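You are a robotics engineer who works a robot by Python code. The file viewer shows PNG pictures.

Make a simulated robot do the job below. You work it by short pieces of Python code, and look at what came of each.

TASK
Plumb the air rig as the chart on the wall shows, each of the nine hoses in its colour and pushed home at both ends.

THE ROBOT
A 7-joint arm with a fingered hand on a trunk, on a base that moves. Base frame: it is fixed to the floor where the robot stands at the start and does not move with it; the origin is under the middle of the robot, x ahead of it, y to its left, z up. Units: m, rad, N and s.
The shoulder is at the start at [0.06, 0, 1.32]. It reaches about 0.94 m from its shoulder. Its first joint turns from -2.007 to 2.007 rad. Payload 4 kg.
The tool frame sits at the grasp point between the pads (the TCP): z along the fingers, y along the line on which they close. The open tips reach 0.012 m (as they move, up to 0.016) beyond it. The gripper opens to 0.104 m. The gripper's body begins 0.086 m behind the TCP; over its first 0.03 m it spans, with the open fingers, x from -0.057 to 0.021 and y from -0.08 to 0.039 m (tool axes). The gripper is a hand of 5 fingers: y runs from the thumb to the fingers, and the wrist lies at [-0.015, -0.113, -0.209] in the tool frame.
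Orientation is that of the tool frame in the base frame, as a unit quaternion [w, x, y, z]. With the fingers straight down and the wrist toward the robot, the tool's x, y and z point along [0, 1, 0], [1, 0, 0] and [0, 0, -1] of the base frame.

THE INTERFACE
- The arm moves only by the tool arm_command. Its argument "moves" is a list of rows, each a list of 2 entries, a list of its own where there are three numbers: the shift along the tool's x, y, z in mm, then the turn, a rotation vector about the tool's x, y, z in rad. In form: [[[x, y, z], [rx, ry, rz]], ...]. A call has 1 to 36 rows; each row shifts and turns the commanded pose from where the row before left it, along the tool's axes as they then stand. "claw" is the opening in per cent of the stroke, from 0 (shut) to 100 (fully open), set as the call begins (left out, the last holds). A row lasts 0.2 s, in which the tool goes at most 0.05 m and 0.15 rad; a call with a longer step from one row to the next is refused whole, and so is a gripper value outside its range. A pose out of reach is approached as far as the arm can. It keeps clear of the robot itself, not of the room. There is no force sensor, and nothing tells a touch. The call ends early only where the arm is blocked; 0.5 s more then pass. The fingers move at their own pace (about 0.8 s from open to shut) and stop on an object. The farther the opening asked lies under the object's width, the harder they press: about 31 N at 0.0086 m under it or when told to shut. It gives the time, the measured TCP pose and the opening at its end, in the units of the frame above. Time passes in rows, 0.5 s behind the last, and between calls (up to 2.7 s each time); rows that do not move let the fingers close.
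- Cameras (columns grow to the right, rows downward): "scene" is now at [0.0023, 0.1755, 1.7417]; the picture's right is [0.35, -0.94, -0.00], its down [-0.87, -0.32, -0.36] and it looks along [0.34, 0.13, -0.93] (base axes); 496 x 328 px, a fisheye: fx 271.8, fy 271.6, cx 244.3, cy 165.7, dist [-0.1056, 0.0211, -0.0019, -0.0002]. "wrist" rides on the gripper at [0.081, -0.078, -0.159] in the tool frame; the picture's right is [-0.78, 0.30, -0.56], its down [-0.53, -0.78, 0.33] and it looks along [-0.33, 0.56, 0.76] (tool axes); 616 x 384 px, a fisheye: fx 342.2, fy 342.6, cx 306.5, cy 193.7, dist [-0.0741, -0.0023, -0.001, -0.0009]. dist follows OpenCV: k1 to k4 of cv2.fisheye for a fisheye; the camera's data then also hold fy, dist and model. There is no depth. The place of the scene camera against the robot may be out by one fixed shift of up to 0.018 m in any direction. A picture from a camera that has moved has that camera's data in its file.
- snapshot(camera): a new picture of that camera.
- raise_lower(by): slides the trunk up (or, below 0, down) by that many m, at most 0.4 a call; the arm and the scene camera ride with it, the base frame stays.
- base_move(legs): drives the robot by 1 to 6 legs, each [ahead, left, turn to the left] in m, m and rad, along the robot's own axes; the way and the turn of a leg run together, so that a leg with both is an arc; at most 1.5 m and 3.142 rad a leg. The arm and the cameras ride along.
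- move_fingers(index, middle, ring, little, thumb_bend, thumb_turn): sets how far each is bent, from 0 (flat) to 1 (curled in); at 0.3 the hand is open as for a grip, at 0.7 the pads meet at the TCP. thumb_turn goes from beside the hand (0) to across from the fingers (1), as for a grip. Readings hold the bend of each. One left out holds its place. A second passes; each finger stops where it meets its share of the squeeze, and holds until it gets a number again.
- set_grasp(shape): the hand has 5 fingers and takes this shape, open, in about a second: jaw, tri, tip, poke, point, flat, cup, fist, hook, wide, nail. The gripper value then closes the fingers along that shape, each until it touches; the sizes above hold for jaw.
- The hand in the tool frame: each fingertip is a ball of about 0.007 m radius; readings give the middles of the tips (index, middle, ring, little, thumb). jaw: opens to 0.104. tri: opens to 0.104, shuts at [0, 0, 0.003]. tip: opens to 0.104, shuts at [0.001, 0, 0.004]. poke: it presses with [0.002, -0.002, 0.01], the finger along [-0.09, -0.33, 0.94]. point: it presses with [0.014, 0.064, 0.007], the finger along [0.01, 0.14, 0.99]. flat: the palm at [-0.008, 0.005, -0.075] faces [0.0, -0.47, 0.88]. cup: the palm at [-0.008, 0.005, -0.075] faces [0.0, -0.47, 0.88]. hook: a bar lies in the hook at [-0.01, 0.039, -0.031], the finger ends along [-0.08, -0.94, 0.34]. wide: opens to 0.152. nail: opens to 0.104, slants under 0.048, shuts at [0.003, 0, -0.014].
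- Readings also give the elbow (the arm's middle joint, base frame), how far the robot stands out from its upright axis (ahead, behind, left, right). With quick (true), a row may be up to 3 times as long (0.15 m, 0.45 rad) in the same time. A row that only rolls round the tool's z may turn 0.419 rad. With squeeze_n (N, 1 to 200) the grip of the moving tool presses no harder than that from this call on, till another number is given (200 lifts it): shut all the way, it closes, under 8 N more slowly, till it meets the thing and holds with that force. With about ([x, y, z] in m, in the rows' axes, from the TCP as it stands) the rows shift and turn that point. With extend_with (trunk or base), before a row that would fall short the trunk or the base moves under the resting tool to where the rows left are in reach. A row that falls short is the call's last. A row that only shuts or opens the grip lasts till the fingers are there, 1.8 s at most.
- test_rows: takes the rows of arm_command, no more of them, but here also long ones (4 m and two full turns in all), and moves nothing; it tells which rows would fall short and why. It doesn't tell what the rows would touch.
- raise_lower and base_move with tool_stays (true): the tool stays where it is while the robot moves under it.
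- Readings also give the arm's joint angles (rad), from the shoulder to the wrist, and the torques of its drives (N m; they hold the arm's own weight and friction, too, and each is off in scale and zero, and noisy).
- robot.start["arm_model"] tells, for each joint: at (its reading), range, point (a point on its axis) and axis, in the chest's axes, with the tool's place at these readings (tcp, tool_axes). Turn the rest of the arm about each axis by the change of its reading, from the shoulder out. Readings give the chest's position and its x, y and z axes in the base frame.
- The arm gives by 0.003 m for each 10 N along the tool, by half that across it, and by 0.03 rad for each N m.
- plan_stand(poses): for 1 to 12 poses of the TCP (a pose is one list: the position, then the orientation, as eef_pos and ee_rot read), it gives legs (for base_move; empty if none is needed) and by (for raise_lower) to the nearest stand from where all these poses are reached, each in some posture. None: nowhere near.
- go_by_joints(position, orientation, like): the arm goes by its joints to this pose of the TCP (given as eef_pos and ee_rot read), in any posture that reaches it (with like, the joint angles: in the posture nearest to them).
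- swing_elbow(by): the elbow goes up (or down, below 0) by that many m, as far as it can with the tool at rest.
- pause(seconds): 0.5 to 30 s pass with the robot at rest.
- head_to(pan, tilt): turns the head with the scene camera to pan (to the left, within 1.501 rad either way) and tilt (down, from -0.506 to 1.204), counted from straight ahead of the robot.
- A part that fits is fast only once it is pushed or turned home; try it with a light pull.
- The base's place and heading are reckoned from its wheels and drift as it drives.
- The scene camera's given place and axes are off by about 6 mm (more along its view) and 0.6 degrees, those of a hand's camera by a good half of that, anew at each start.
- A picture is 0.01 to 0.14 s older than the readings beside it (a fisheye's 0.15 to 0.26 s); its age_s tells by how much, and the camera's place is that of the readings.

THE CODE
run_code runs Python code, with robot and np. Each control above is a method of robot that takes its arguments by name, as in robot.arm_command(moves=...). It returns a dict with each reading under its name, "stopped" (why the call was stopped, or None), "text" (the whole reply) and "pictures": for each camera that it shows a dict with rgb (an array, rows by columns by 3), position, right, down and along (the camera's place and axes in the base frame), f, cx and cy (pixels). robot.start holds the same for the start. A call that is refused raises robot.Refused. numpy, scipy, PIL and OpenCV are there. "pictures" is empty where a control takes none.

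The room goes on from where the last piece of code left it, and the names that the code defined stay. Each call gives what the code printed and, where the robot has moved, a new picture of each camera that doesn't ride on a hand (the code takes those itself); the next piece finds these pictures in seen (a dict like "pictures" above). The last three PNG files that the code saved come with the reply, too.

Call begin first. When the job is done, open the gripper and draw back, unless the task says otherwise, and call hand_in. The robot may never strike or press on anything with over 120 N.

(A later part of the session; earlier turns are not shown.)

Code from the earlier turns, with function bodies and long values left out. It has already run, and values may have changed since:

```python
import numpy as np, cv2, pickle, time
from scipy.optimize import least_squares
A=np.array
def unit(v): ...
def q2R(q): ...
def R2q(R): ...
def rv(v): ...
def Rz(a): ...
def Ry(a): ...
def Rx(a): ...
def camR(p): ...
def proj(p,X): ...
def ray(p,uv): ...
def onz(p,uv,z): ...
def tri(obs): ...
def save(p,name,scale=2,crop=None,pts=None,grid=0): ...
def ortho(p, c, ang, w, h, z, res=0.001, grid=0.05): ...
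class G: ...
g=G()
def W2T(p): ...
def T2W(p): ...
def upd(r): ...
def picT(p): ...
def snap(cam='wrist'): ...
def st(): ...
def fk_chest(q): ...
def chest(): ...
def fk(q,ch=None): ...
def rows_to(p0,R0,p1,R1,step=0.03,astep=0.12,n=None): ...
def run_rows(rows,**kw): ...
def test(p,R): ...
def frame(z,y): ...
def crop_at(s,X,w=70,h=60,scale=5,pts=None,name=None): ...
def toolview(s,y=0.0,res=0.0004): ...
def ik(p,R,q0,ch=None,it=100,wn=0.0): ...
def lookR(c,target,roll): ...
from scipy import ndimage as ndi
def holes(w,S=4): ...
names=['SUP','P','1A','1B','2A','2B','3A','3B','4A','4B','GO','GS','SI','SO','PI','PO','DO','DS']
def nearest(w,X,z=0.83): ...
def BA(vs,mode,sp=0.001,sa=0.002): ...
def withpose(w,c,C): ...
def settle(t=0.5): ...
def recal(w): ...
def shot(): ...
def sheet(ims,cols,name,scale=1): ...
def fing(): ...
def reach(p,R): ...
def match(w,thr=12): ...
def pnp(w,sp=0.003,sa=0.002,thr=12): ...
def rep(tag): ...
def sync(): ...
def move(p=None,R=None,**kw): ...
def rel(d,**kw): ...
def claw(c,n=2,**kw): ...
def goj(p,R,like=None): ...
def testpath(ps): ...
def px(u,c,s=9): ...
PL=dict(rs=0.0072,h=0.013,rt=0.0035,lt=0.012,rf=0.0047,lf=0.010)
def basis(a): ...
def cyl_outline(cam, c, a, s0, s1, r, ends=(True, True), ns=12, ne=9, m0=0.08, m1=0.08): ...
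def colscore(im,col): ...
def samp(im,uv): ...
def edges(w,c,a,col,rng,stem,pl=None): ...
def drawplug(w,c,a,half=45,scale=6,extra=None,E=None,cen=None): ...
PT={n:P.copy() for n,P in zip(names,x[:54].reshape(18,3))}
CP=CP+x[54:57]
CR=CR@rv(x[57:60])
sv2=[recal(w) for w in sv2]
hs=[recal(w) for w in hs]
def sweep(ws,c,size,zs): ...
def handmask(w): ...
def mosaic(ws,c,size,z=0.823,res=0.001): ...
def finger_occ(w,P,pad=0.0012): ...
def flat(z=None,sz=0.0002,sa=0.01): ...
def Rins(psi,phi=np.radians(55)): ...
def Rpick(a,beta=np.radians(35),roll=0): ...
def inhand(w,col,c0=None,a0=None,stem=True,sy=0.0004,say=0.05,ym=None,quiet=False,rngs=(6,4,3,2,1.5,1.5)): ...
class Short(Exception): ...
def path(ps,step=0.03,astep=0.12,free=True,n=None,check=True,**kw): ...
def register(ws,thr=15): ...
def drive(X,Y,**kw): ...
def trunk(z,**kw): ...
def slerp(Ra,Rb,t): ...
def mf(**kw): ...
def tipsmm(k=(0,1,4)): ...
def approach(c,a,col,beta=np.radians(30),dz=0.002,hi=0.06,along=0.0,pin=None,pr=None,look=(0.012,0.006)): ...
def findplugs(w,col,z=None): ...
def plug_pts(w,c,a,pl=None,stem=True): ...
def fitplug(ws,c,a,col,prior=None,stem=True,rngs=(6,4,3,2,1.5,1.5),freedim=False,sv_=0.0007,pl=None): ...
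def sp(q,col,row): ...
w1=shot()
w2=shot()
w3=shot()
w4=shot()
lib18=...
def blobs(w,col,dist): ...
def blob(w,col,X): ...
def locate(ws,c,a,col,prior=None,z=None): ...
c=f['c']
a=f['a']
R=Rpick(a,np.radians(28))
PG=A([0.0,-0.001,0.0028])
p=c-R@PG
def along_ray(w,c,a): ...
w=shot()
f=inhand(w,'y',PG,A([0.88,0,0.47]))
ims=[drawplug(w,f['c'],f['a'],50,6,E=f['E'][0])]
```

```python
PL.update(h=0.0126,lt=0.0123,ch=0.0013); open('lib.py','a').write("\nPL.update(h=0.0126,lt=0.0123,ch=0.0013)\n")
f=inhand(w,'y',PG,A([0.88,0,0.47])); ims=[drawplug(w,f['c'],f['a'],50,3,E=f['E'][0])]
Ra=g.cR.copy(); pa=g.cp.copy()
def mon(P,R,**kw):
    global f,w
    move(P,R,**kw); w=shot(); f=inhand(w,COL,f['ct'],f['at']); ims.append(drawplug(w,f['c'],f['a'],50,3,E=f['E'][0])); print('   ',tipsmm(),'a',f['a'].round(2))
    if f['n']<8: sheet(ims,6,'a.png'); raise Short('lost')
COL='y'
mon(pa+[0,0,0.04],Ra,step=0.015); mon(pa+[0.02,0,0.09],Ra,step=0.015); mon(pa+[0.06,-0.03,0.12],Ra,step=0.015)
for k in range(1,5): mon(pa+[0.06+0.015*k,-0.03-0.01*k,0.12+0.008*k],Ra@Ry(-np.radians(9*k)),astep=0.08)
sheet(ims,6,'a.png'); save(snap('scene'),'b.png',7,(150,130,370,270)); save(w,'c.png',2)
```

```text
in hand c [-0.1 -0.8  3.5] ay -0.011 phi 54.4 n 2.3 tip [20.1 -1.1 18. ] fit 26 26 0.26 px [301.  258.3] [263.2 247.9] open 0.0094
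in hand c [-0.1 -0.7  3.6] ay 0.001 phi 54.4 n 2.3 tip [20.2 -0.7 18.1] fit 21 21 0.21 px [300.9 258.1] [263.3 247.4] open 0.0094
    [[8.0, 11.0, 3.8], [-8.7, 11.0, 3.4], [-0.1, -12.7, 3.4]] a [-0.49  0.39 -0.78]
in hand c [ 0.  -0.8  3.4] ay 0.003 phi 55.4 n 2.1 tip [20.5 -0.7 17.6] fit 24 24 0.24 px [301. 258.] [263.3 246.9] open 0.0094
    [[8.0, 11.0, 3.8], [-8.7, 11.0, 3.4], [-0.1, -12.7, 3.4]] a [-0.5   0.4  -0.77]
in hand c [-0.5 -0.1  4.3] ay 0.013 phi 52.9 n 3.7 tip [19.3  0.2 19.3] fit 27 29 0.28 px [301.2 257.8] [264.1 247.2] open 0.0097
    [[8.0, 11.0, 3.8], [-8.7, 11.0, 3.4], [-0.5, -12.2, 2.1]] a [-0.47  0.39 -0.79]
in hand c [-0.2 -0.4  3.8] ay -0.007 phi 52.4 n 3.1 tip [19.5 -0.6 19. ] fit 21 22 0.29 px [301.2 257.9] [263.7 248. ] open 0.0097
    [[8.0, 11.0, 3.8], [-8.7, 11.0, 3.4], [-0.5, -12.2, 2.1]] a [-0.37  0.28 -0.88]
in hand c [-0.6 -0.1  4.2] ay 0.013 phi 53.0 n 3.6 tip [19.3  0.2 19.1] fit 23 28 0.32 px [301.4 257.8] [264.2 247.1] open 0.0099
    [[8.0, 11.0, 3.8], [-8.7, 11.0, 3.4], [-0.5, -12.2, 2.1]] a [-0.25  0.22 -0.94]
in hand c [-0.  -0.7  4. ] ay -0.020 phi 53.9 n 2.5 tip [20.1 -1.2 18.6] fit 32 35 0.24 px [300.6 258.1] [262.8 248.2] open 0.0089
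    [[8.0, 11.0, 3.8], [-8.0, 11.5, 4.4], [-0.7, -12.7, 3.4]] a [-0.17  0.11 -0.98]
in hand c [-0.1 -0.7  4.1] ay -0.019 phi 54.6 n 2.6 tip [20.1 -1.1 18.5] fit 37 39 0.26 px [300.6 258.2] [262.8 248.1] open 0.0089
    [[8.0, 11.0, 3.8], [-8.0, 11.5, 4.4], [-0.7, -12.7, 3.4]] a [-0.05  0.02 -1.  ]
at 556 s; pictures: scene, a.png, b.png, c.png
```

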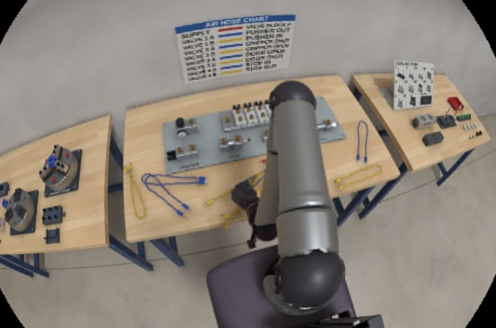

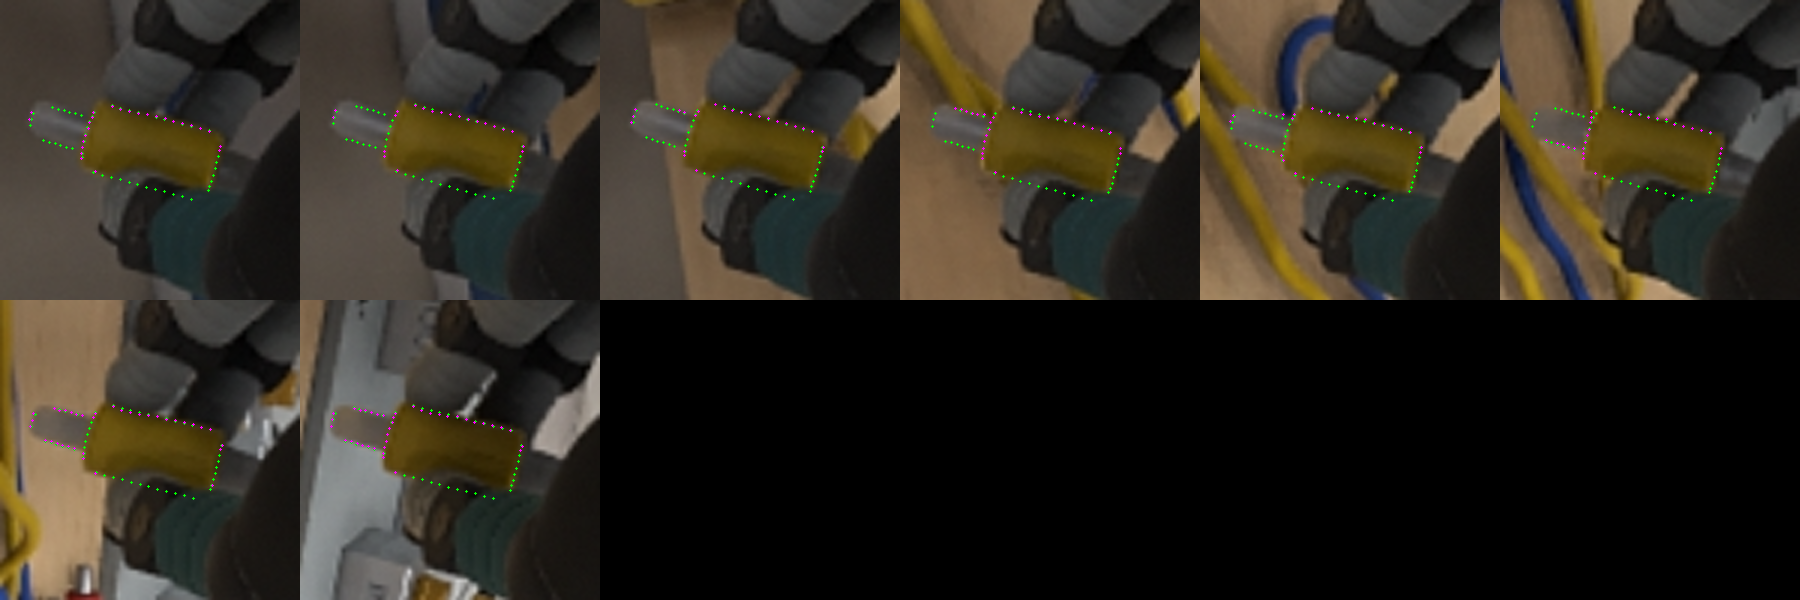

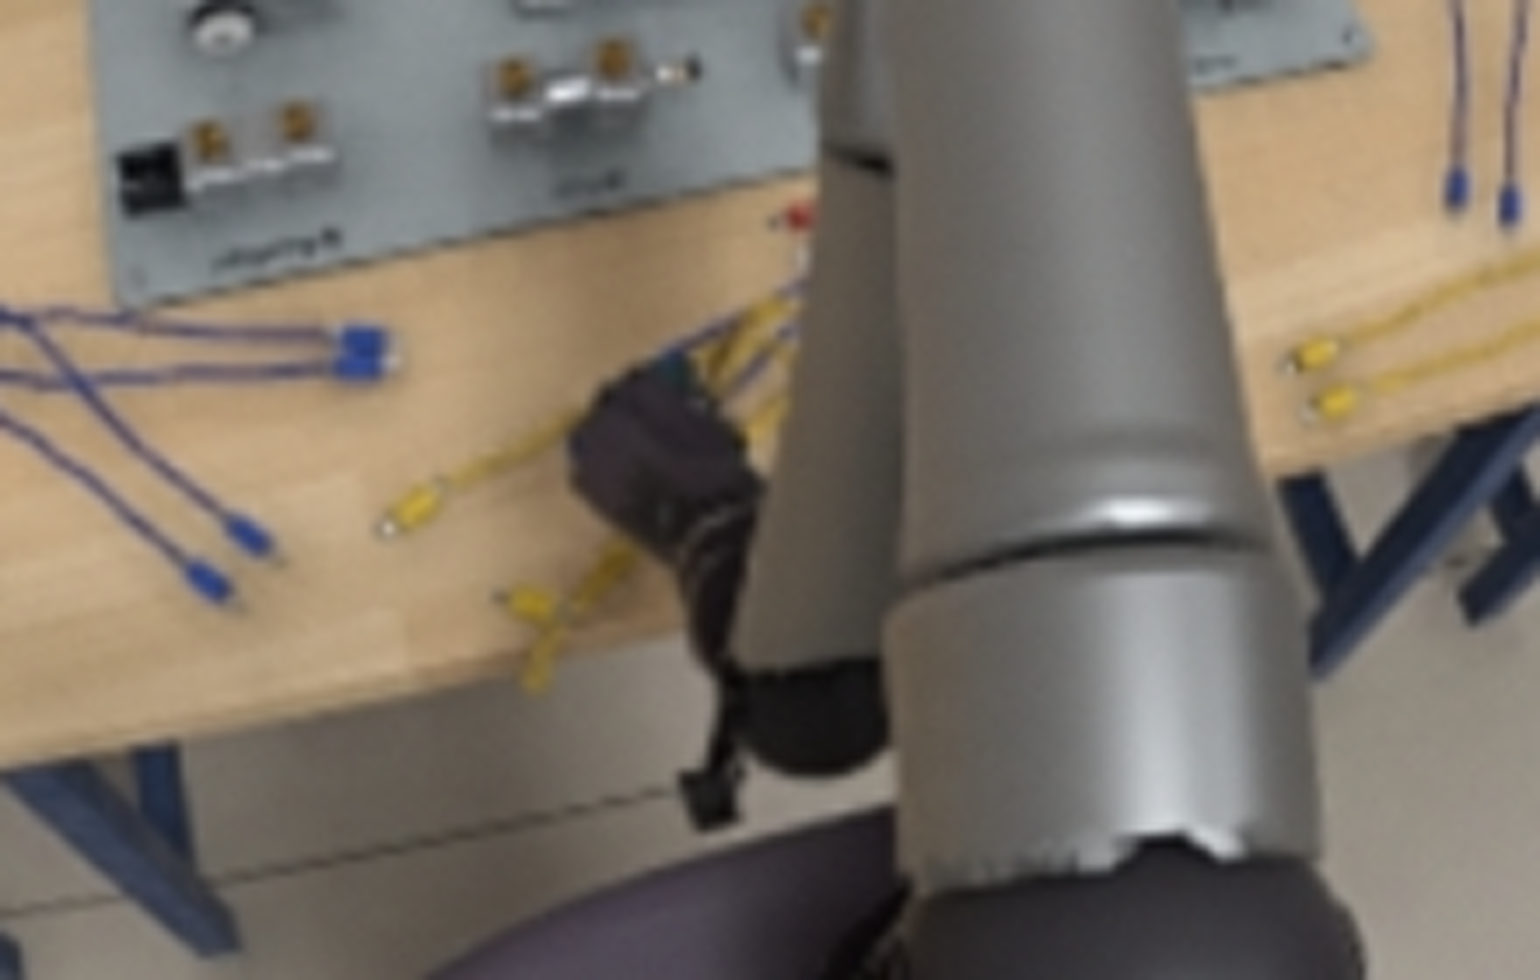

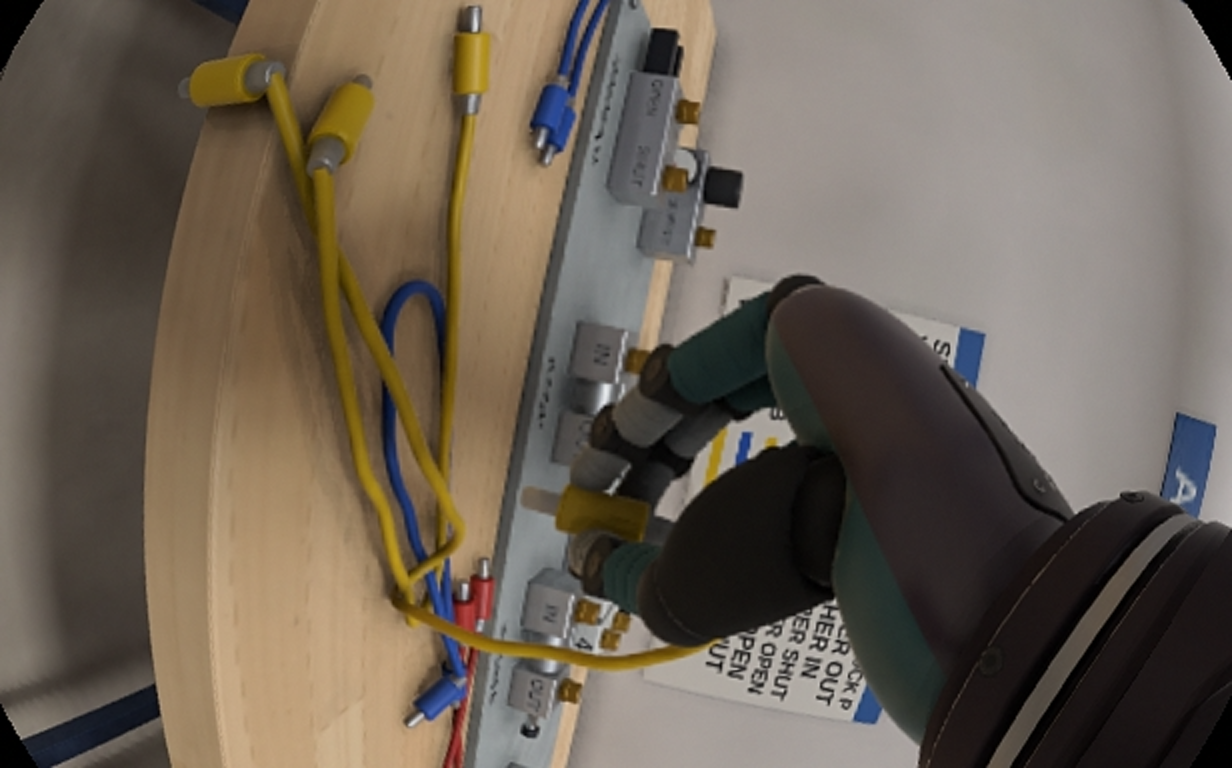

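```python
lib19=r'''
def alignR(R,at):
    a=R@at; k=np.cross(a,[0,0,-1.]); s=np.linalg.norm(k)
    return rv(k/s*np.arcsin(min(s,1)))@R if s>1e-9 else R
def ring(X,r,n=16): t=np.linspace(0,2*np.pi,n,endpoint=False); return X+r*np.stack([np.cos(t),np.sin(t),0*t],1)
def inhand(w,col,c0=None,a0=None,stem=True,sy=0.0003,say=0.03,ym=None,quiet=False,rngs=(6,4,3,2,1.5,1.5)):
    tp,tR=w['tp'],w['tR']; T=w['tips']; tri3=abs(T[1][1]-T[0][1])<0.01
    mid=((T[0]+T[1])/2+T[4])/2 if tri3 else (T[0]+T[4])/2
    if ym is None: ym=mid[1]+0.0004
    c0=mid if c0 is None else c0; a0=A([0.82,0,0.574]) if a0 is None else a0
    pr=lambda c,a:A([((tR.T@(c-tp))[1]-ym)/sy,(tR.T@a)[1]/say])
    f=fitplug([w],tp+tR@c0,tR@a0,col,pr,stem=stem,rngs=rngs); f['ct']=tR.T@(f['c']-tp); f['at']=tR.T@f['a']
    f['tipt']=f['ct']+f['at']*(PL['h']+PL['lt'])
    nn=unit(np.cross(f['at'],[0,1,0])); f['noff']=(f['ct']-mid)@nn
    if not quiet: print('in hand c',(f['ct']*1000).round(1),'ay %.3f'%f['at'][1],'phi %.1f'%np.degrees(np.arctan2(f['at'][0],f['at'][2])),'n %.1f'%(f['noff']*1000),'tip',(f['tipt']*1000).round(1),'fit',f['n'],f['nall'],round(f['rms'],2),'px',proj(w,f['c']).round(1),proj(w,f['c']+0.024*f['a']).round(1),'open',g.last['opening'])
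    return f
'''
open('lib.py','a').write(lib19); exec(lib19)
ims=[]; R=alignR(g.cR,f['at']); port=PT['PI']
mon(A([0.56,-0.08,0.96]),R); mon(port+[0,0,0.04]-R@f['tipt'],R); 
R=alignR(g.cR,f['at']); mon(port+[0,0,0.012]-R@f['tipt'],R)
st(); print(f['c']+f['a']*0.0249-port)
save(w,'a.png',2); save(drawplug(w,f['c'],f['a'],60,8,extra=np.vstack([ring(port,0.004),ring(port,0.0085)]),cen=port+[0,0,0.015]),'b.png',1); save(snap('scene'),'c.png',7,(150,110,370,250))
```

```text
in hand c [ 0.  -0.8  4.1] ay -0.015 phi 53.5 n 0.3 tip [20.1 -1.2 18.9] fit 31 34 0.33 px [300.3 258.3] [262.6 248.3] open 0.0089
    [[8.2, 10.2, 4.5], [-8.0, 11.5, 4.4], [-0.1, -12.9, 3.1]] a [ 0.02 -0.   -1.  ]
in hand c [ 0.3 -0.7  4.3] ay -0.031 phi 54.6 n 0.4 tip [20.6 -1.5 18.7] fit 34 38 0.27 px [299.8 258. ] [261.9 248.3] open 0.0089
    [[8.4, 10.9, 4.1], [-8.0, 11.5, 4.4], [-0.1, -12.9, 3.1]] a [-0.01 -0.   -1.  ]
in hand c [ 0.1 -0.6  4.6] ay -0.028 phi 50.9 n 0.6 tip [19.5 -1.3 20.3] fit 34 37 0.31 px [299.9 258. ] [262.4 249.4] open 0.0089
    [[8.4, 10.9, 4.1], [-8.0, 11.5, 4.4], [-0.1, -12.9, 3.1]] a [ 0.05 -0.05 -1.  ]
t 564.3 p [ 0.7162 -0.1517  0.9231] x [-0.437  0.375 -0.818] y [0.624 0.781 0.025] z [ 0.648 -0.499 -0.575] open 0.0089 
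 q [ 0.361  1.433  0.072  1.34  -0.532 -0.75  -1.014] tq [0.29, -22.44, 1.14, -4.22, 0.14, -1.24, 0.04] elbow [ 0.3882 -0.1186  1.3812]
[ 0.0019 -0.0001  0.0132]
at 566 s; pictures: scene, a.png, b.png, c.png
```

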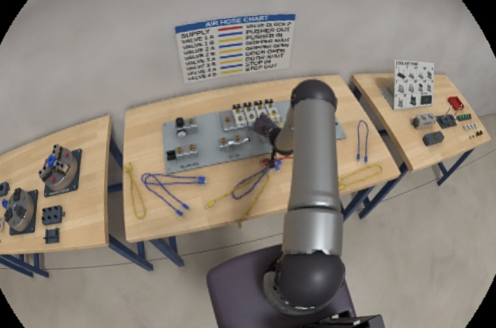

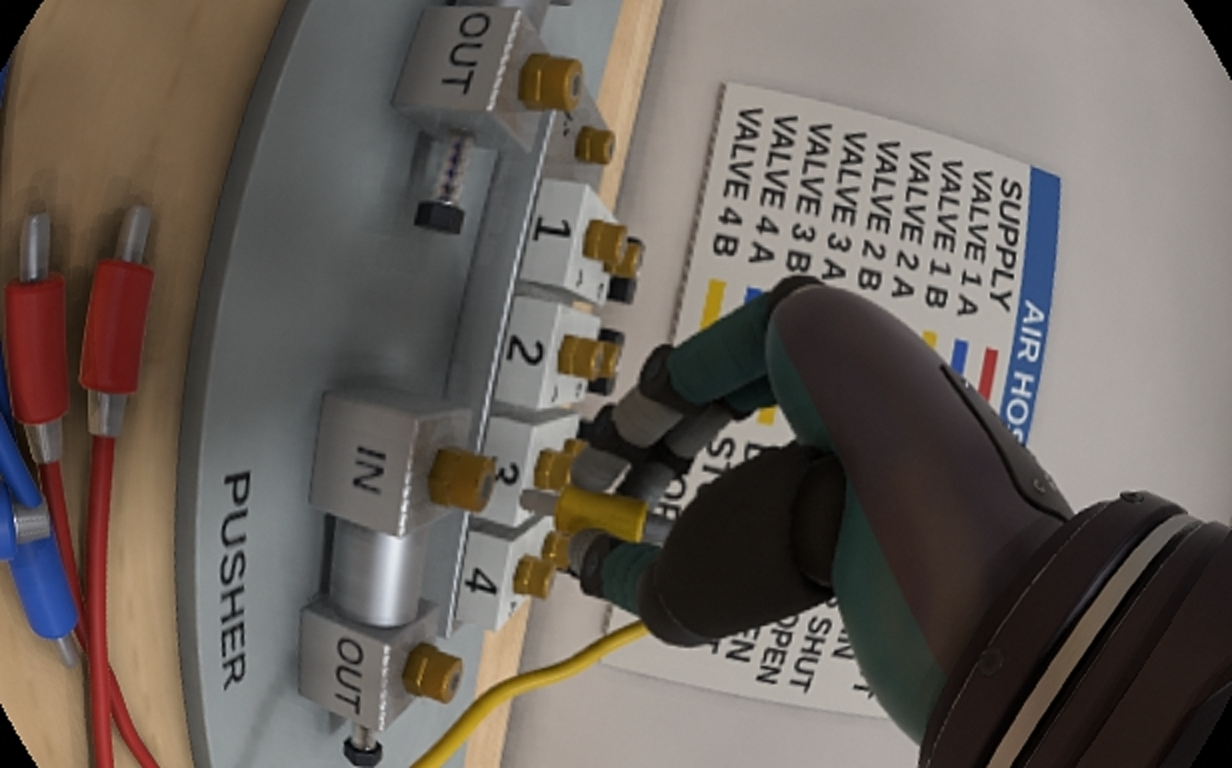

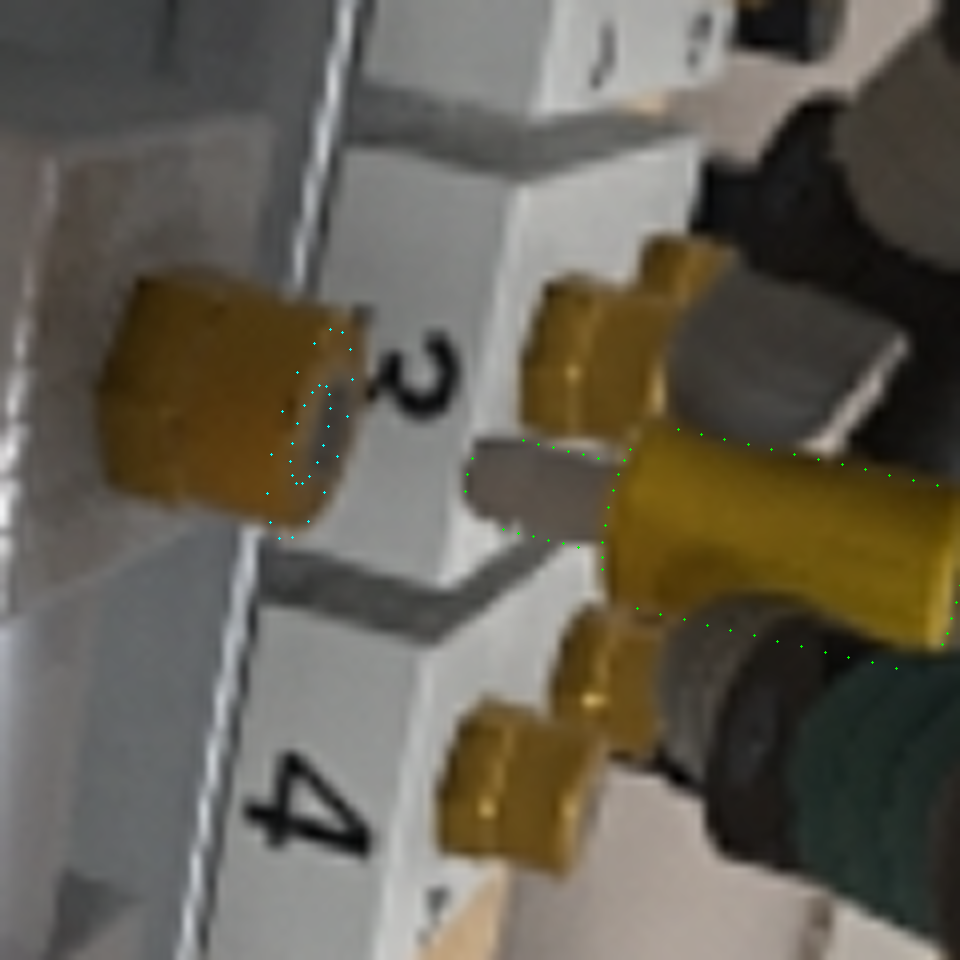

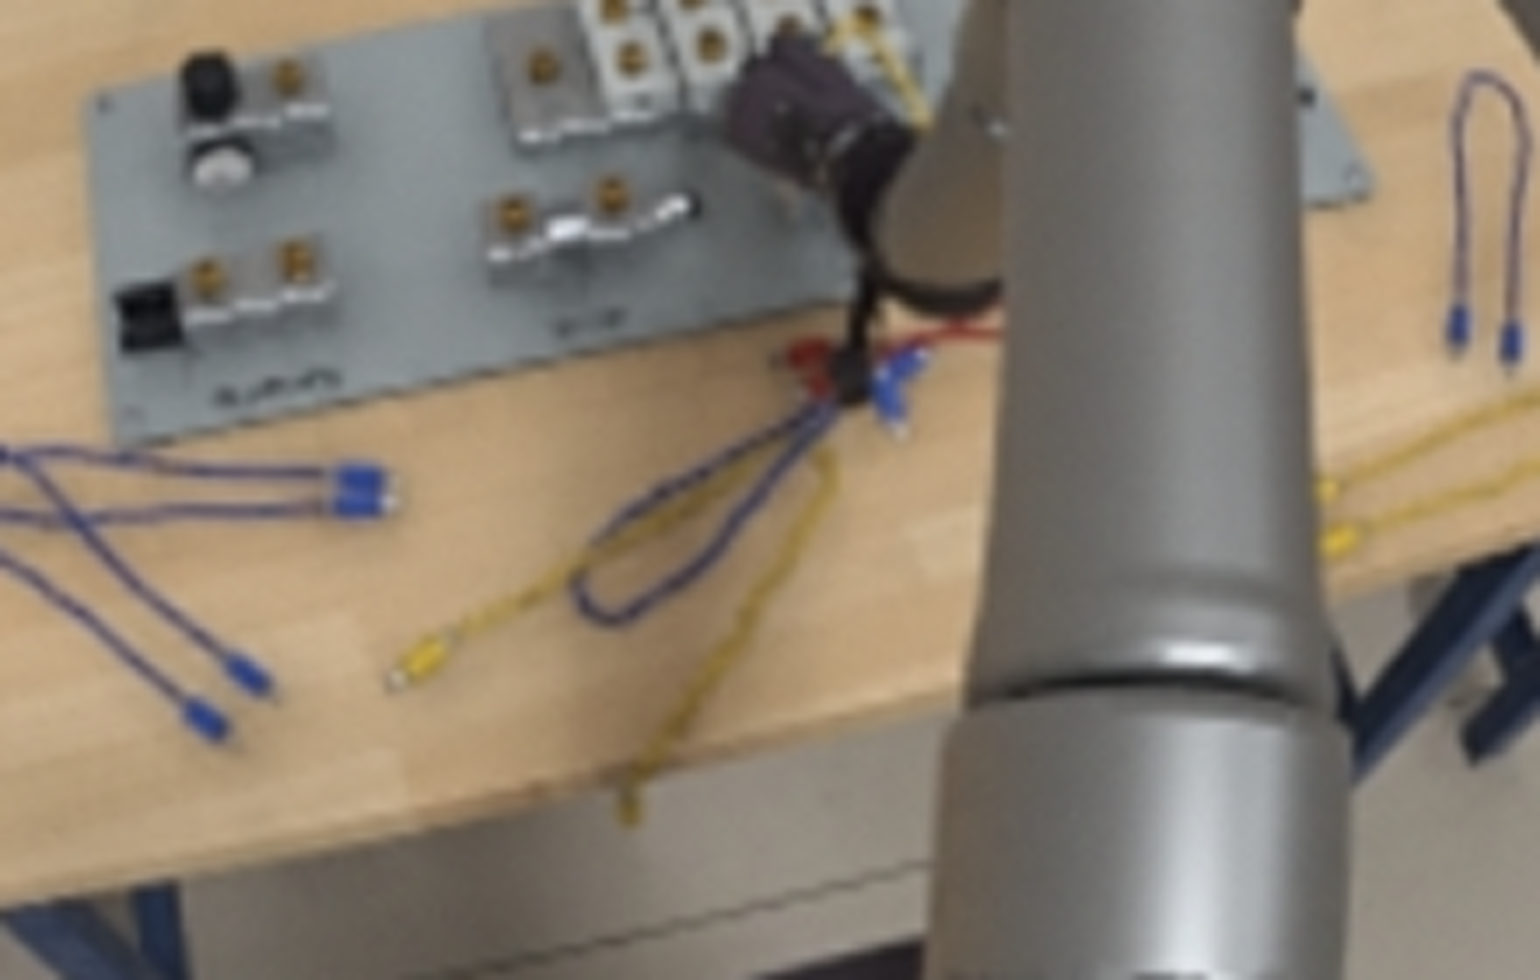

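```python
lib20=r'''
PR=dict(r=0.0080,rt=0.0072)
DONE=set()
def brass(w):
    if 'br' not in w:
        im=w['rgb'].astype(np.float32); r,g_,b=im[...,0],im[...,1],im[...,2]; w['br']=np.clip(((r-b)/(r+b+15)-0.3)/0.25,0,1); w['f32']=im
    return w['br']
def port_pts(cam,X,pr=None):
    pr=pr or PR; up=A([0,0,1.]); P,T=cyl_outline(cam,X,up,-0.008,-0.002,pr['r'],(False,False),4,m0=0,m1=0)
    d=cam-X; u=unit(d*[1,1,0]); v=np.cross(up,u); t=np.linspace(-0.8,0.8,5)
    return np.vstack([P,X+pr['rt']*(-np.cos(t)[:,None]*u+np.sin(t)[:,None]*v)]),np.vstack([T,np.sin(t)[:,None]*u+np.cos(t)[:,None]*v])
def port_edges(w,X,rng,pr=None):
    br=brass(w); P,T=port_pts(w['position'],X,pr); uv=proj(w,P); t=proj(w,P+T*1e-4)-uv; t/=np.linalg.norm(t,axis=1)[:,None]+1e-12
    n=np.stack([t[:,1],-t[:,0]],1); n*=np.sign(((uv-proj(w,X-[0,0,0.005]))*n).sum(1))[:,None]
    s=np.arange(-rng-2,rng+2.01,0.25); S=uv[:,None]+n[:,None]*s[None,:,None]; cs=samp(br,S); im=samp(w['f32'],S); off=np.zeros(len(P)); wt=np.zeros(len(P)); hm=HM
    for i in range(len(P)):
        if not(4<uv[i,0]<612 and 4<uv[i,1]<380) or np.hypot(uv[i,0]-306,uv[i,1]-194)>315 or hm[int(uv[i,1]),int(uv[i,0])]: continue
        gr=cs[i,:-12]-cs[i,12:]; j=(gr*np.exp(-0.5*(s[6:-6]/(rng+0.5))**2)).argmax()
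        if gr[j]<0.5: continue
        if rng>2.6: off[i]=s[6+j]; wt[i]=1; continue
        lo=max(j-2,0); hi=min(j+14,len(s)-1); ci=im[i,lo]; co=im[i,hi]; dd=ci-co; dd=dd-dd.mean()*0.85
        f=np.clip(((im[i,lo:hi+1]-co)@dd)/((ci-co)@dd+1e-6),0,1); off[i]=s[lo]+0.25*(f.sum()-0.5); wt[i]=1
    return uv+n*off[:,None],n,wt
HM=np.zeros((384,616),np.uint8)
cv2.fillPoly(HM,[A([(272,275),(274,240),(285,228),(305,190),(330,165),(380,135),(415,132),(470,165),(510,205),(540,250),(565,240),(616,255),(616,384),(455,384),(450,350),(415,305),(340,335),(280,305)])],1)
def portfix(w,sp=0.002,sa=0.0012,free=False,quiet=False):
    ns=[n for n in names if np.linalg.norm(PT[n]-w['position'])<0.42 and (PT[n]-w['position'])@w['along']>0.03]
    def cam(d):
        R=rv(d[3:6])@w['tR']; p=w['tp']+d[:3]; q=withpose(w,p+R@CP,R@CR); q['tp']=p; q['tR']=R; return q
    brass(w); x=np.zeros(8)
    prx=lambda x:dict(r=PR['r']+x[6],rt=PR['rt']+x[7])
    for rng in (5,3,2,1.5):
        q=cam(x); E=[port_edges(q,PT[n],rng,prx(x)) for n in ns]
        for n,e in zip(ns,E):
            if n in DONE: e[2][8:]=0
        use=[(n,e) for n,e in zip(ns,E) if e[2].sum()>0]
        if not use: q=cam(x*0); q['nfix']=0; return q
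        def res(x):
            q=cam(x); r=np.concatenate([((proj(q,port_pts(q['position'],PT[n],prx(x))[0])-e)*nn).sum(1)*wt/max(0.35,rng*0.2) for n,(e,nn,wt) in use]); return r
        def full(x):
            r=res(x); return np.r_[np.sign(r)*np.sqrt(2*np.log1p(r*r/2))*0.6,x[:3]/sp,x[3:6]/sa,x[6:]/(0.002 if free else 0.00015)]
        s=least_squares(full,x,x_scale=0.001,max_nfev=20); x=s.x
    r=res(x); wt=np.concatenate([e[2] for n,e in use]); q=cam(x); q['nfix']=int(((np.abs(r)<2)&(wt>0)).sum()); q['pe']=use
    sd=np.sqrt(np.diag(np.linalg.inv(s.jac.T@s.jac)))
    if not quiet: print('portfix',q['nfix'],int(wt.sum()),(x*1000).round(1),'sd',(sd[:3]*1000).round(1))
    return q
'''
open('lib.py','a').write(lib20); exec(lib20)
q=portfix(w,free=True)
im=save(q,None,3,(180,20,340,360))
for n,(e,nn,wt) in q['pe']:
    for u in proj(q,port_pts(q['position'],PT[n])[0]): cv2.circle(im,tuple(int(t) for t in (u-[180,20]+.5)*3),1,(0,255,0),-1)
    for u in e[wt>0]: cv2.circle(im,tuple(int(t) for t in (u-[180,20]+.5)*3),1,(255,0,255),-1)
save(im,'a.png',1.5)
for w_ in [sv2[1],sv2[3],hs[1]]: portfix(w_,free=True); print(pnp(w_)['fit'][1]*1000)
```

```text
portfix 95 112 [ 0.3 -0.8  1.9  0.3  0.8  0.9  0.4 -2.4] sd [0.2 0.1 0.4]
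portfix 103 104 [ 0.5 -0.1 -0.2  0.  -0.1 -0.1  0.4  1.3] sd [0.3 0.2 1.5]
[ 0.5636  0.034   0.156  -0.3368  0.3575  0.4827]
portfix 39 39 [ 0.  -0.4 -0.2 -0.  -0.  -0.3  0.6  1.1] sd [0.2 0.2 1.8]
[-0.0767 -0.3398  0.84    0.6072 -0.3466 -1.2635]
portfix 39 39 [ 1.2 -0.1  2.9  0.2  0.1 -0.2 -0.1 -5. ] sd [0.9 0.4 1.1]
[-0.6452 -0.3054 -0.8658 -0.0829  0.0723  0.0363]
at 566 s; pictures: a.png
```

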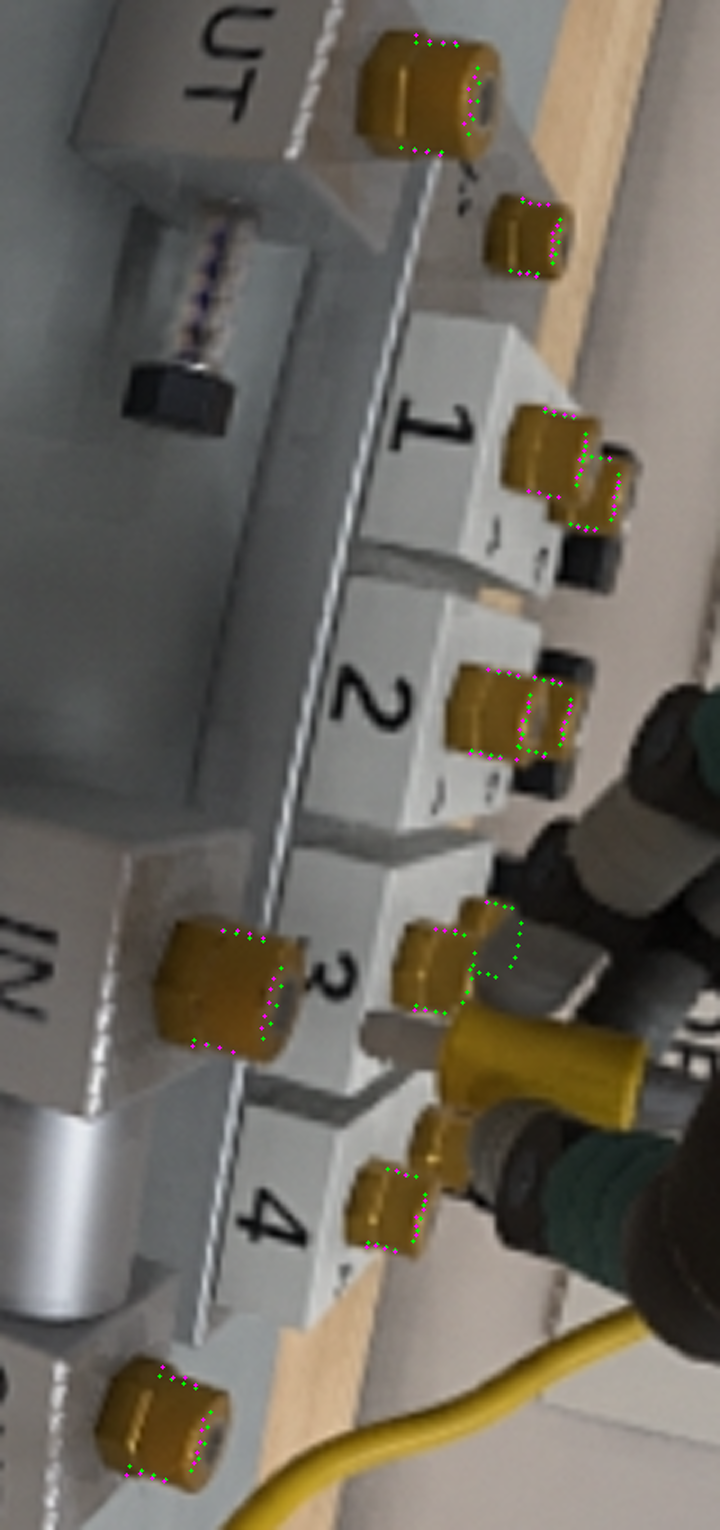

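```python
lib21=r'''
PR=dict(r=0.0084,rt=0.0048)
def port_pts(cam,X,pr=None):
    pr=pr or PR; up=A([0,0,1.]); P,T=cyl_outline(cam,X,up,-0.008,-0.002,pr['r'],(False,False),4,m0=0,m1=0)
    d=cam-X; u=unit(d*[1,1,0]); v=np.cross(up,u); t=np.linspace(-0.6,0.6,5)
    return np.vstack([P,X+pr['rt']*(np.cos(t)[:,None]*u+np.sin(t)[:,None]*v)]),np.vstack([T,-np.sin(t)[:,None]*u+np.cos(t)[:,None]*v])
'''
open('lib.py','a').write(lib21); exec(lib21)
for w_ in [w,sv2[1],sv2[3],sv2[6],hs[1],hs[2]]:
    portfix(w_,free=True)
    if len(match(w_))>2: print('   holes',pnp(w_)['fit'][1]*1000)
lib22=r'''
def look(port,col,f0,ims=None,half=45,scale=5,quiet=True):
    w=portfix(shot(),quiet=quiet); f=inhand(w,col,f0['ct'],f0['at'],quiet=True); tip=f['c']+f['a']*(PL['h']+PL['lt']); e=tip-port
    d=unit((port-w['position'])*[1,1,0]); l=np.cross([0,0,1],d); f['e']=e; f['d']=d; f['l']=l; f['w']=w
    print('tip-port depth %.1f lat %.1f up %.1f | tilt d %.1f l %.1f | c'%(e@d*1000,e@l*1000,e[2]*1000,np.degrees(f['a']@d),np.degrees(f['a']@l)),(f['ct']*1000).round(1),'phi %.1f ay %.2f'%(np.degrees(np.arctan2(f['at'][0],f['at'][2])),f['at'][1]),'fit',f['n'],w['nfix'],'| cmd-true',((g.cp-w['tp'])*1000).round(1),'tq',g.last['joint torques'][1:])
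    if ims is not None: ims.append(drawplug(w,f['c'],f['a'],half,scale,extra=ring(port,0.004,10),cen=port+[0,0,0.012]))
    return f
'''
open('lib.py','a').write(lib22); exec(lib22)
ims=[]; hist=[]
for k in range(2): f=look(port,'y',f,ims); hist.append(f)
e=np.mean([h['e'] for h in hist],0); rel(-e+[0,0,0.004])
for k in range(2): f=look(port,'y',f,ims); hist.append(f)
sheet(ims,4,'a.png')
```

```text
portfix 108 111 [-0.2 -0.9  0.2  0.5 -0.7  1.1 -0.  -1. ] sd [0.2 0.1 0.4]
portfix 104 114 [ 0.8 -0.1  5.1 -0.1 -0.3 -0.  -0.5  3.1] sd [0.3 0.3 1. ]
   holes [ 0.5636  0.034   0.156  -0.3368  0.3575  0.4827]
portfix 42 46 [ 0.3 -0.3  3.4  0.2 -0.1 -0.3 -0.3  5.4] sd [0.3 0.3 1.6]
   holes [-0.0767 -0.3398  0.84    0.6072 -0.3466 -1.2635]
portfix 76 82 [-0.3  0.2  2.2 -0.1  0.  -0.6 -0.3  2.2] sd [0.2 0.2 0.8]
   holes [-0.5261  0.2609 -0.3461  0.2643 -0.3468 -2.0798]
portfix 39 39 [-1.  -0.7 -0.4 -0.   0.1 -0.1 -0.3 -0.4] sd [0.9 0.4 1.1]
portfix 11 11 [ 0.5  0.5  0.5 -0.  -0.   0.  -0.2  0.4] sd [1.7 0.3 1.6]
tip-port depth 3.2 lat -1.4 up 13.1 | tilt d 7.1 l -3.8 | c [ 0.4 -0.7  4.5] phi 46.8 ay -0.04 fit 30 111 | cmd-true [-0.   0.2 -0.5] tq [-22.28, 1.09, -4.44, 0.14, -1.29, 0.0]
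tip-port depth 5.2 lat -1.9 up 13.2 | tilt d 10.0 l -4.5 | c [ 0.1 -0.6  5.2] phi 43.9 ay -0.03 fit 29 109 | cmd-true [ 0.   0.2 -0.5] tq [-22.37, 1.13, -4.29, 0.13, -1.28, 0.01]
tip-port depth 3.6 lat -1.1 up 4.4 | tilt d 12.7 l -5.1 | c [-0.3 -0.5  6. ] phi 41.1 ay -0.02 fit 30 92 | cmd-true [ 0.3  0.1 -0.3] tq [-22.37, 1.03, -4.23, 0.14, -1.28, 0.01]
tip-port depth 4.1 lat -1.4 up 4.6 | tilt d 13.7 l -5.6 | c [-0.3 -0.6  5.9] phi 40.0 ay -0.02 fit 30 90 | cmd-true [ 0.2  0.2 -0.4] tq [-22.4, 1.07, -4.25, 0.11, -1.27, 0.03]
at 578 s; pictures: scene, a.png
```

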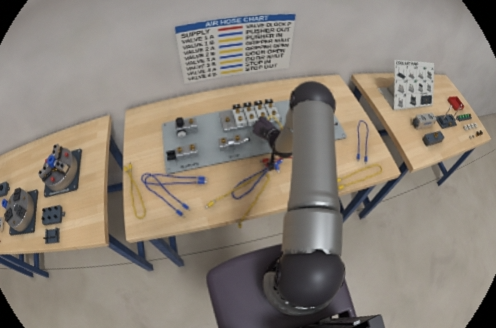

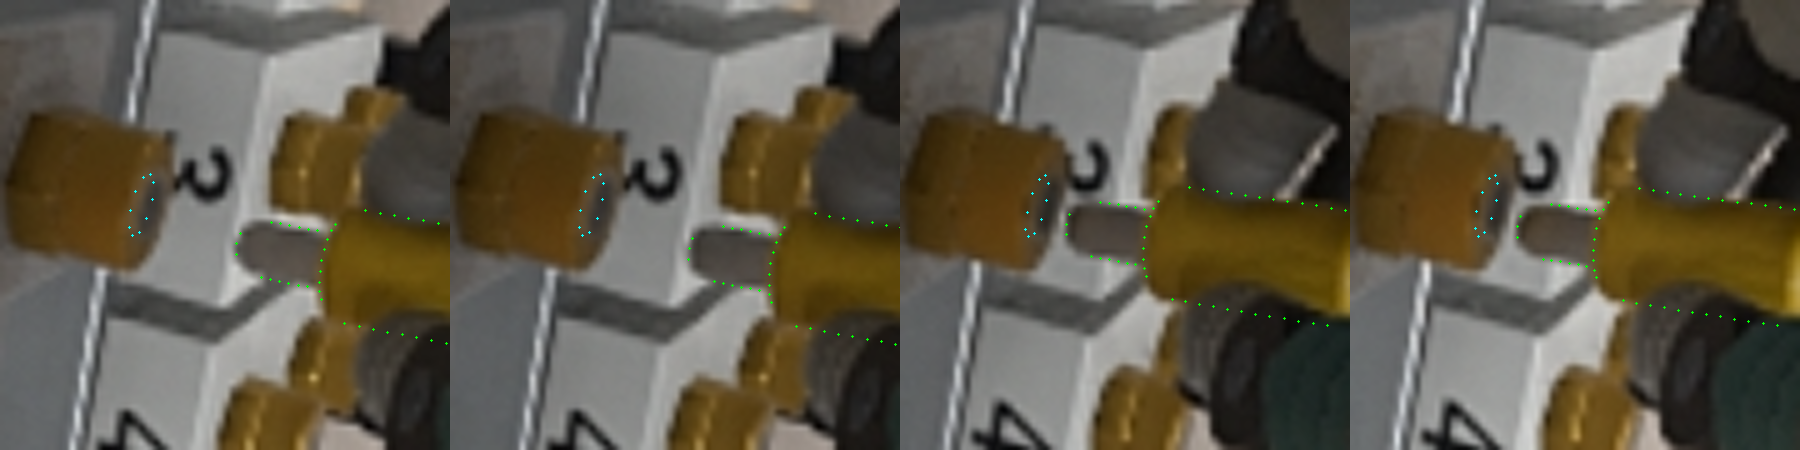

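```python
rel([0,0,0.008]); ims=[]
for k in range(5):
    settle(3); f=look(port,'y',f,ims,half=60,scale=3); print(tipsmm(),proj(f['w'],f['c']).round(1),proj(f['w'],f['c']+0.024*f['a']).round(1))
sheet(ims,5,'a.png'); save(f['w'],'b.png',2)
```

```text
tip-port depth 4.2 lat -0.3 up 14.1 | tilt d 17.5 l -7.1 | c [-0.3 -0.6  4.4] phi 35.7 ay -0.02 fit 27 104 | cmd-true [ 0.2 -1.1  0.3] tq [-22.1, 1.03, -4.18, 0.12, -1.24, 0.03]
[[9.2, 8.7, 3.2], [-10.2, 11.0, 3.5], [0.2, -12.2, 3.3]] [300.5 258.3] [266.1 254.3]
tip-port depth 5.1 lat -1.1 up 14.6 | tilt d 18.6 l -8.3 | c [-0.8 -0.7  4.6] phi 34.1 ay -0.03 fit 29 105 | cmd-true [ 0.2 -1.   0.3] tq [-22.3, 1.2, -4.2, 0.11, -1.23, 0.02]
[[8.0, 8.6, 2.8], [-8.1, 11.2, 4.7], [-1.3, -12.2, 2.6]] [301.  258.9] [266.9 255.7]
tip-port depth 4.6 lat 0.3 up 14.1 | tilt d 19.5 l -5.6 | c [ 0.2 -0.9  4.2] phi 34.3 ay 0.02 fit 25 105 | cmd-true [ 0.2 -1.1  0.3] tq [-22.07, 1.05, -4.16, 0.08, -1.25, 0.03]
[[9.2, 9.3, 2.4], [-8.7, 10.6, 2.7], [1.1, -12.6, 3.0]] [300.  258.3] [266.4 253.5]
tip-port depth 5.8 lat 0.0 up 14.5 | tilt d 19.0 l -6.5 | c [-1.  -0.2  5. ] phi 34.5 ay 0.00 fit 29 106 | cmd-true [ 0.2 -1.   0.3] tq [-22.21, 1.06, -4.18, 0.13, -1.24, 0.02]
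[[9.2, 9.3, 2.4], [-10.2, 11.3, 3.2], [0.1, -11.6, 2.7]] [301.2 258.5] [267.4 254.2]
tip-port depth 5.3 lat -0.5 up 15.4 | tilt d 20.4 l -7.7 | c [-0.9 -0.5  3.9] phi 32.6 ay -0.01 fit 31 104 | cmd-true [ 0.3 -1.   0.3] tq [-22.23, 1.07, -4.11, 0.12, -1.25, 0.02]
[[7.7, 9.1, 3.1], [-10.2, 11.3, 3.2], [-1.4, -12.4, 1.8]] [301.9 258.6] [268.3 255.2]
at 598 s; pictures: scene, a.png, b.png
```

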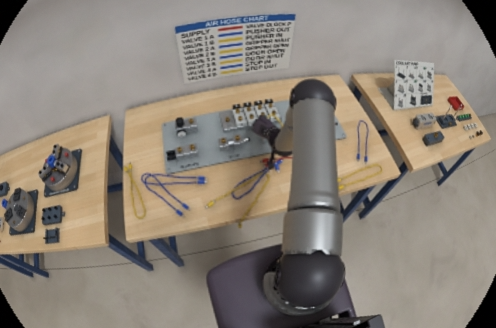

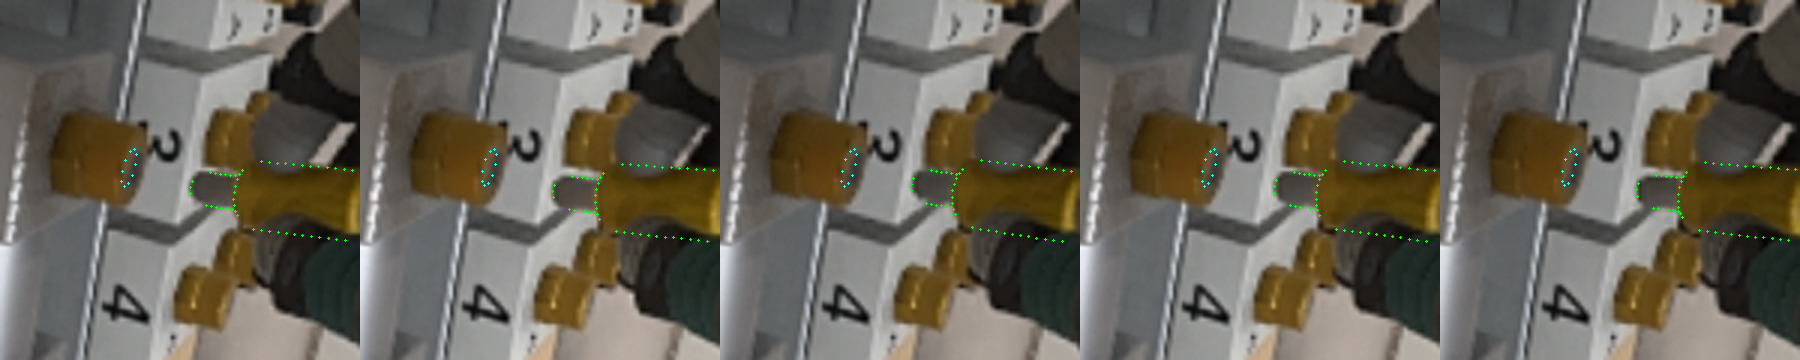

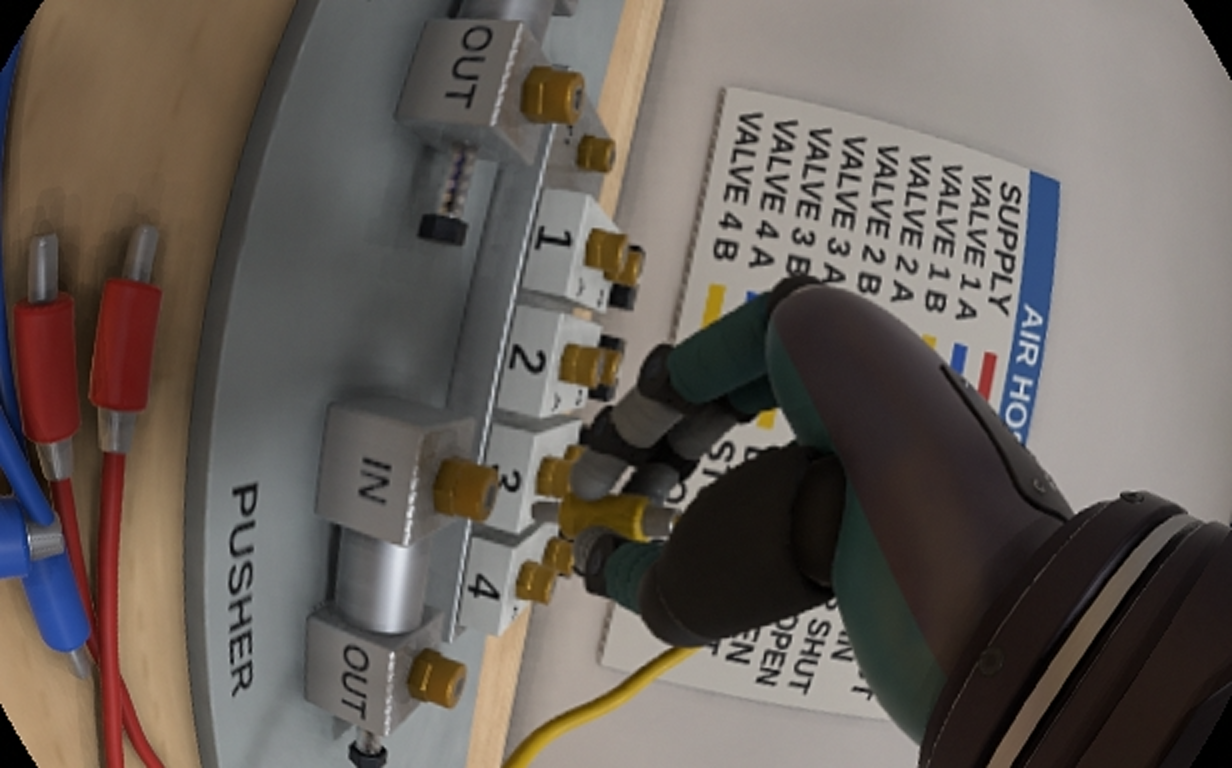

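```python
def aim(fs,port,up,turn=True):
    at=unit(np.mean([h['at'] for h in fs],0)); tt=np.mean([h['tipt'] for h in fs],0); w=fs[-1]['w']
    Rt=alignR(w['tR'],at) if turn else w['tR']; pt=port+[0,0,up]-Rt@tt
    move(g.cp+(pt-w['tp']),Rt@w['tR'].T@g.cR,free=False,step=0.01,astep=0.08)
ims=[]; aim([f],port,0.012); fs=[]
for k in range(3): f=look(port,'y',f,ims); fs.append(f)
aim(fs,port,0.003); fs=[]
for k in range(3): f=look(port,'y',f,ims); fs.append(f)
sheet(ims[2:],4,'a.png'); save(f['w'],'b.png',2)
```

```text
tip-port depth -0.2 lat 1.0 up 11.9 | tilt d -1.2 l 1.2 | c [-0.8 -0.6  3.7] phi 34.1 ay -0.00 fit 26 79 | cmd-true [-0.2 -1.3  0.6] tq [-22.95, 3.1, -4.93, 0.18, -0.87, 0.02]
tip-port depth 5.5 lat -0.9 up 11.7 | tilt d 13.2 l -3.6 | c [-0.  -0.6  4.1] phi 18.9 ay 0.03 fit 13 79 | cmd-true [-0.1 -1.3  0.6] tq [-22.94, 3.1, -4.97, 0.2, -0.87, 0.0]
tip-port depth -0.9 lat 1.1 up 11.8 | tilt d -1.5 l 1.6 | c [-0.5 -0.7  3.4] phi 34.5 ay -0.00 fit 23 79 | cmd-true [-0.1 -1.3  0.6] tq [-23.0, 3.15, -4.94, 0.19, -0.9, 0.01]
tip-port depth -2.0 lat 0.6 up 3.6 | tilt d -4.4 l 1.0 | c [-0.4 -0.8  3.3] phi 33.6 ay -0.01 fit 17 71 | cmd-true [-0.4 -1.4  0.3] tq [-23.37, 2.77, -5.23, 0.28, -0.63, -0.03]
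tip-port depth -2.5 lat 0.9 up 3.6 | tilt d -5.2 l 1.8 | c [-0.4 -0.8  3.2] phi 34.6 ay -0.00 fit 17 72 | cmd-true [-0.2 -1.4  0.3] tq [-23.25, 2.72, -5.26, 0.26, -0.64, 0.02]
tip-port depth -2.4 lat 0.8 up 3.6 | tilt d -4.9 l 1.5 | c [-0.3 -0.8  3.1] phi 34.2 ay -0.00 fit 17 71 | cmd-true [-0.2 -1.4  0.3] tq [-23.33, 2.68, -5.38, 0.24, -0.65, 0.01]
at 604 s; pictures: scene, a.png, b.png
```

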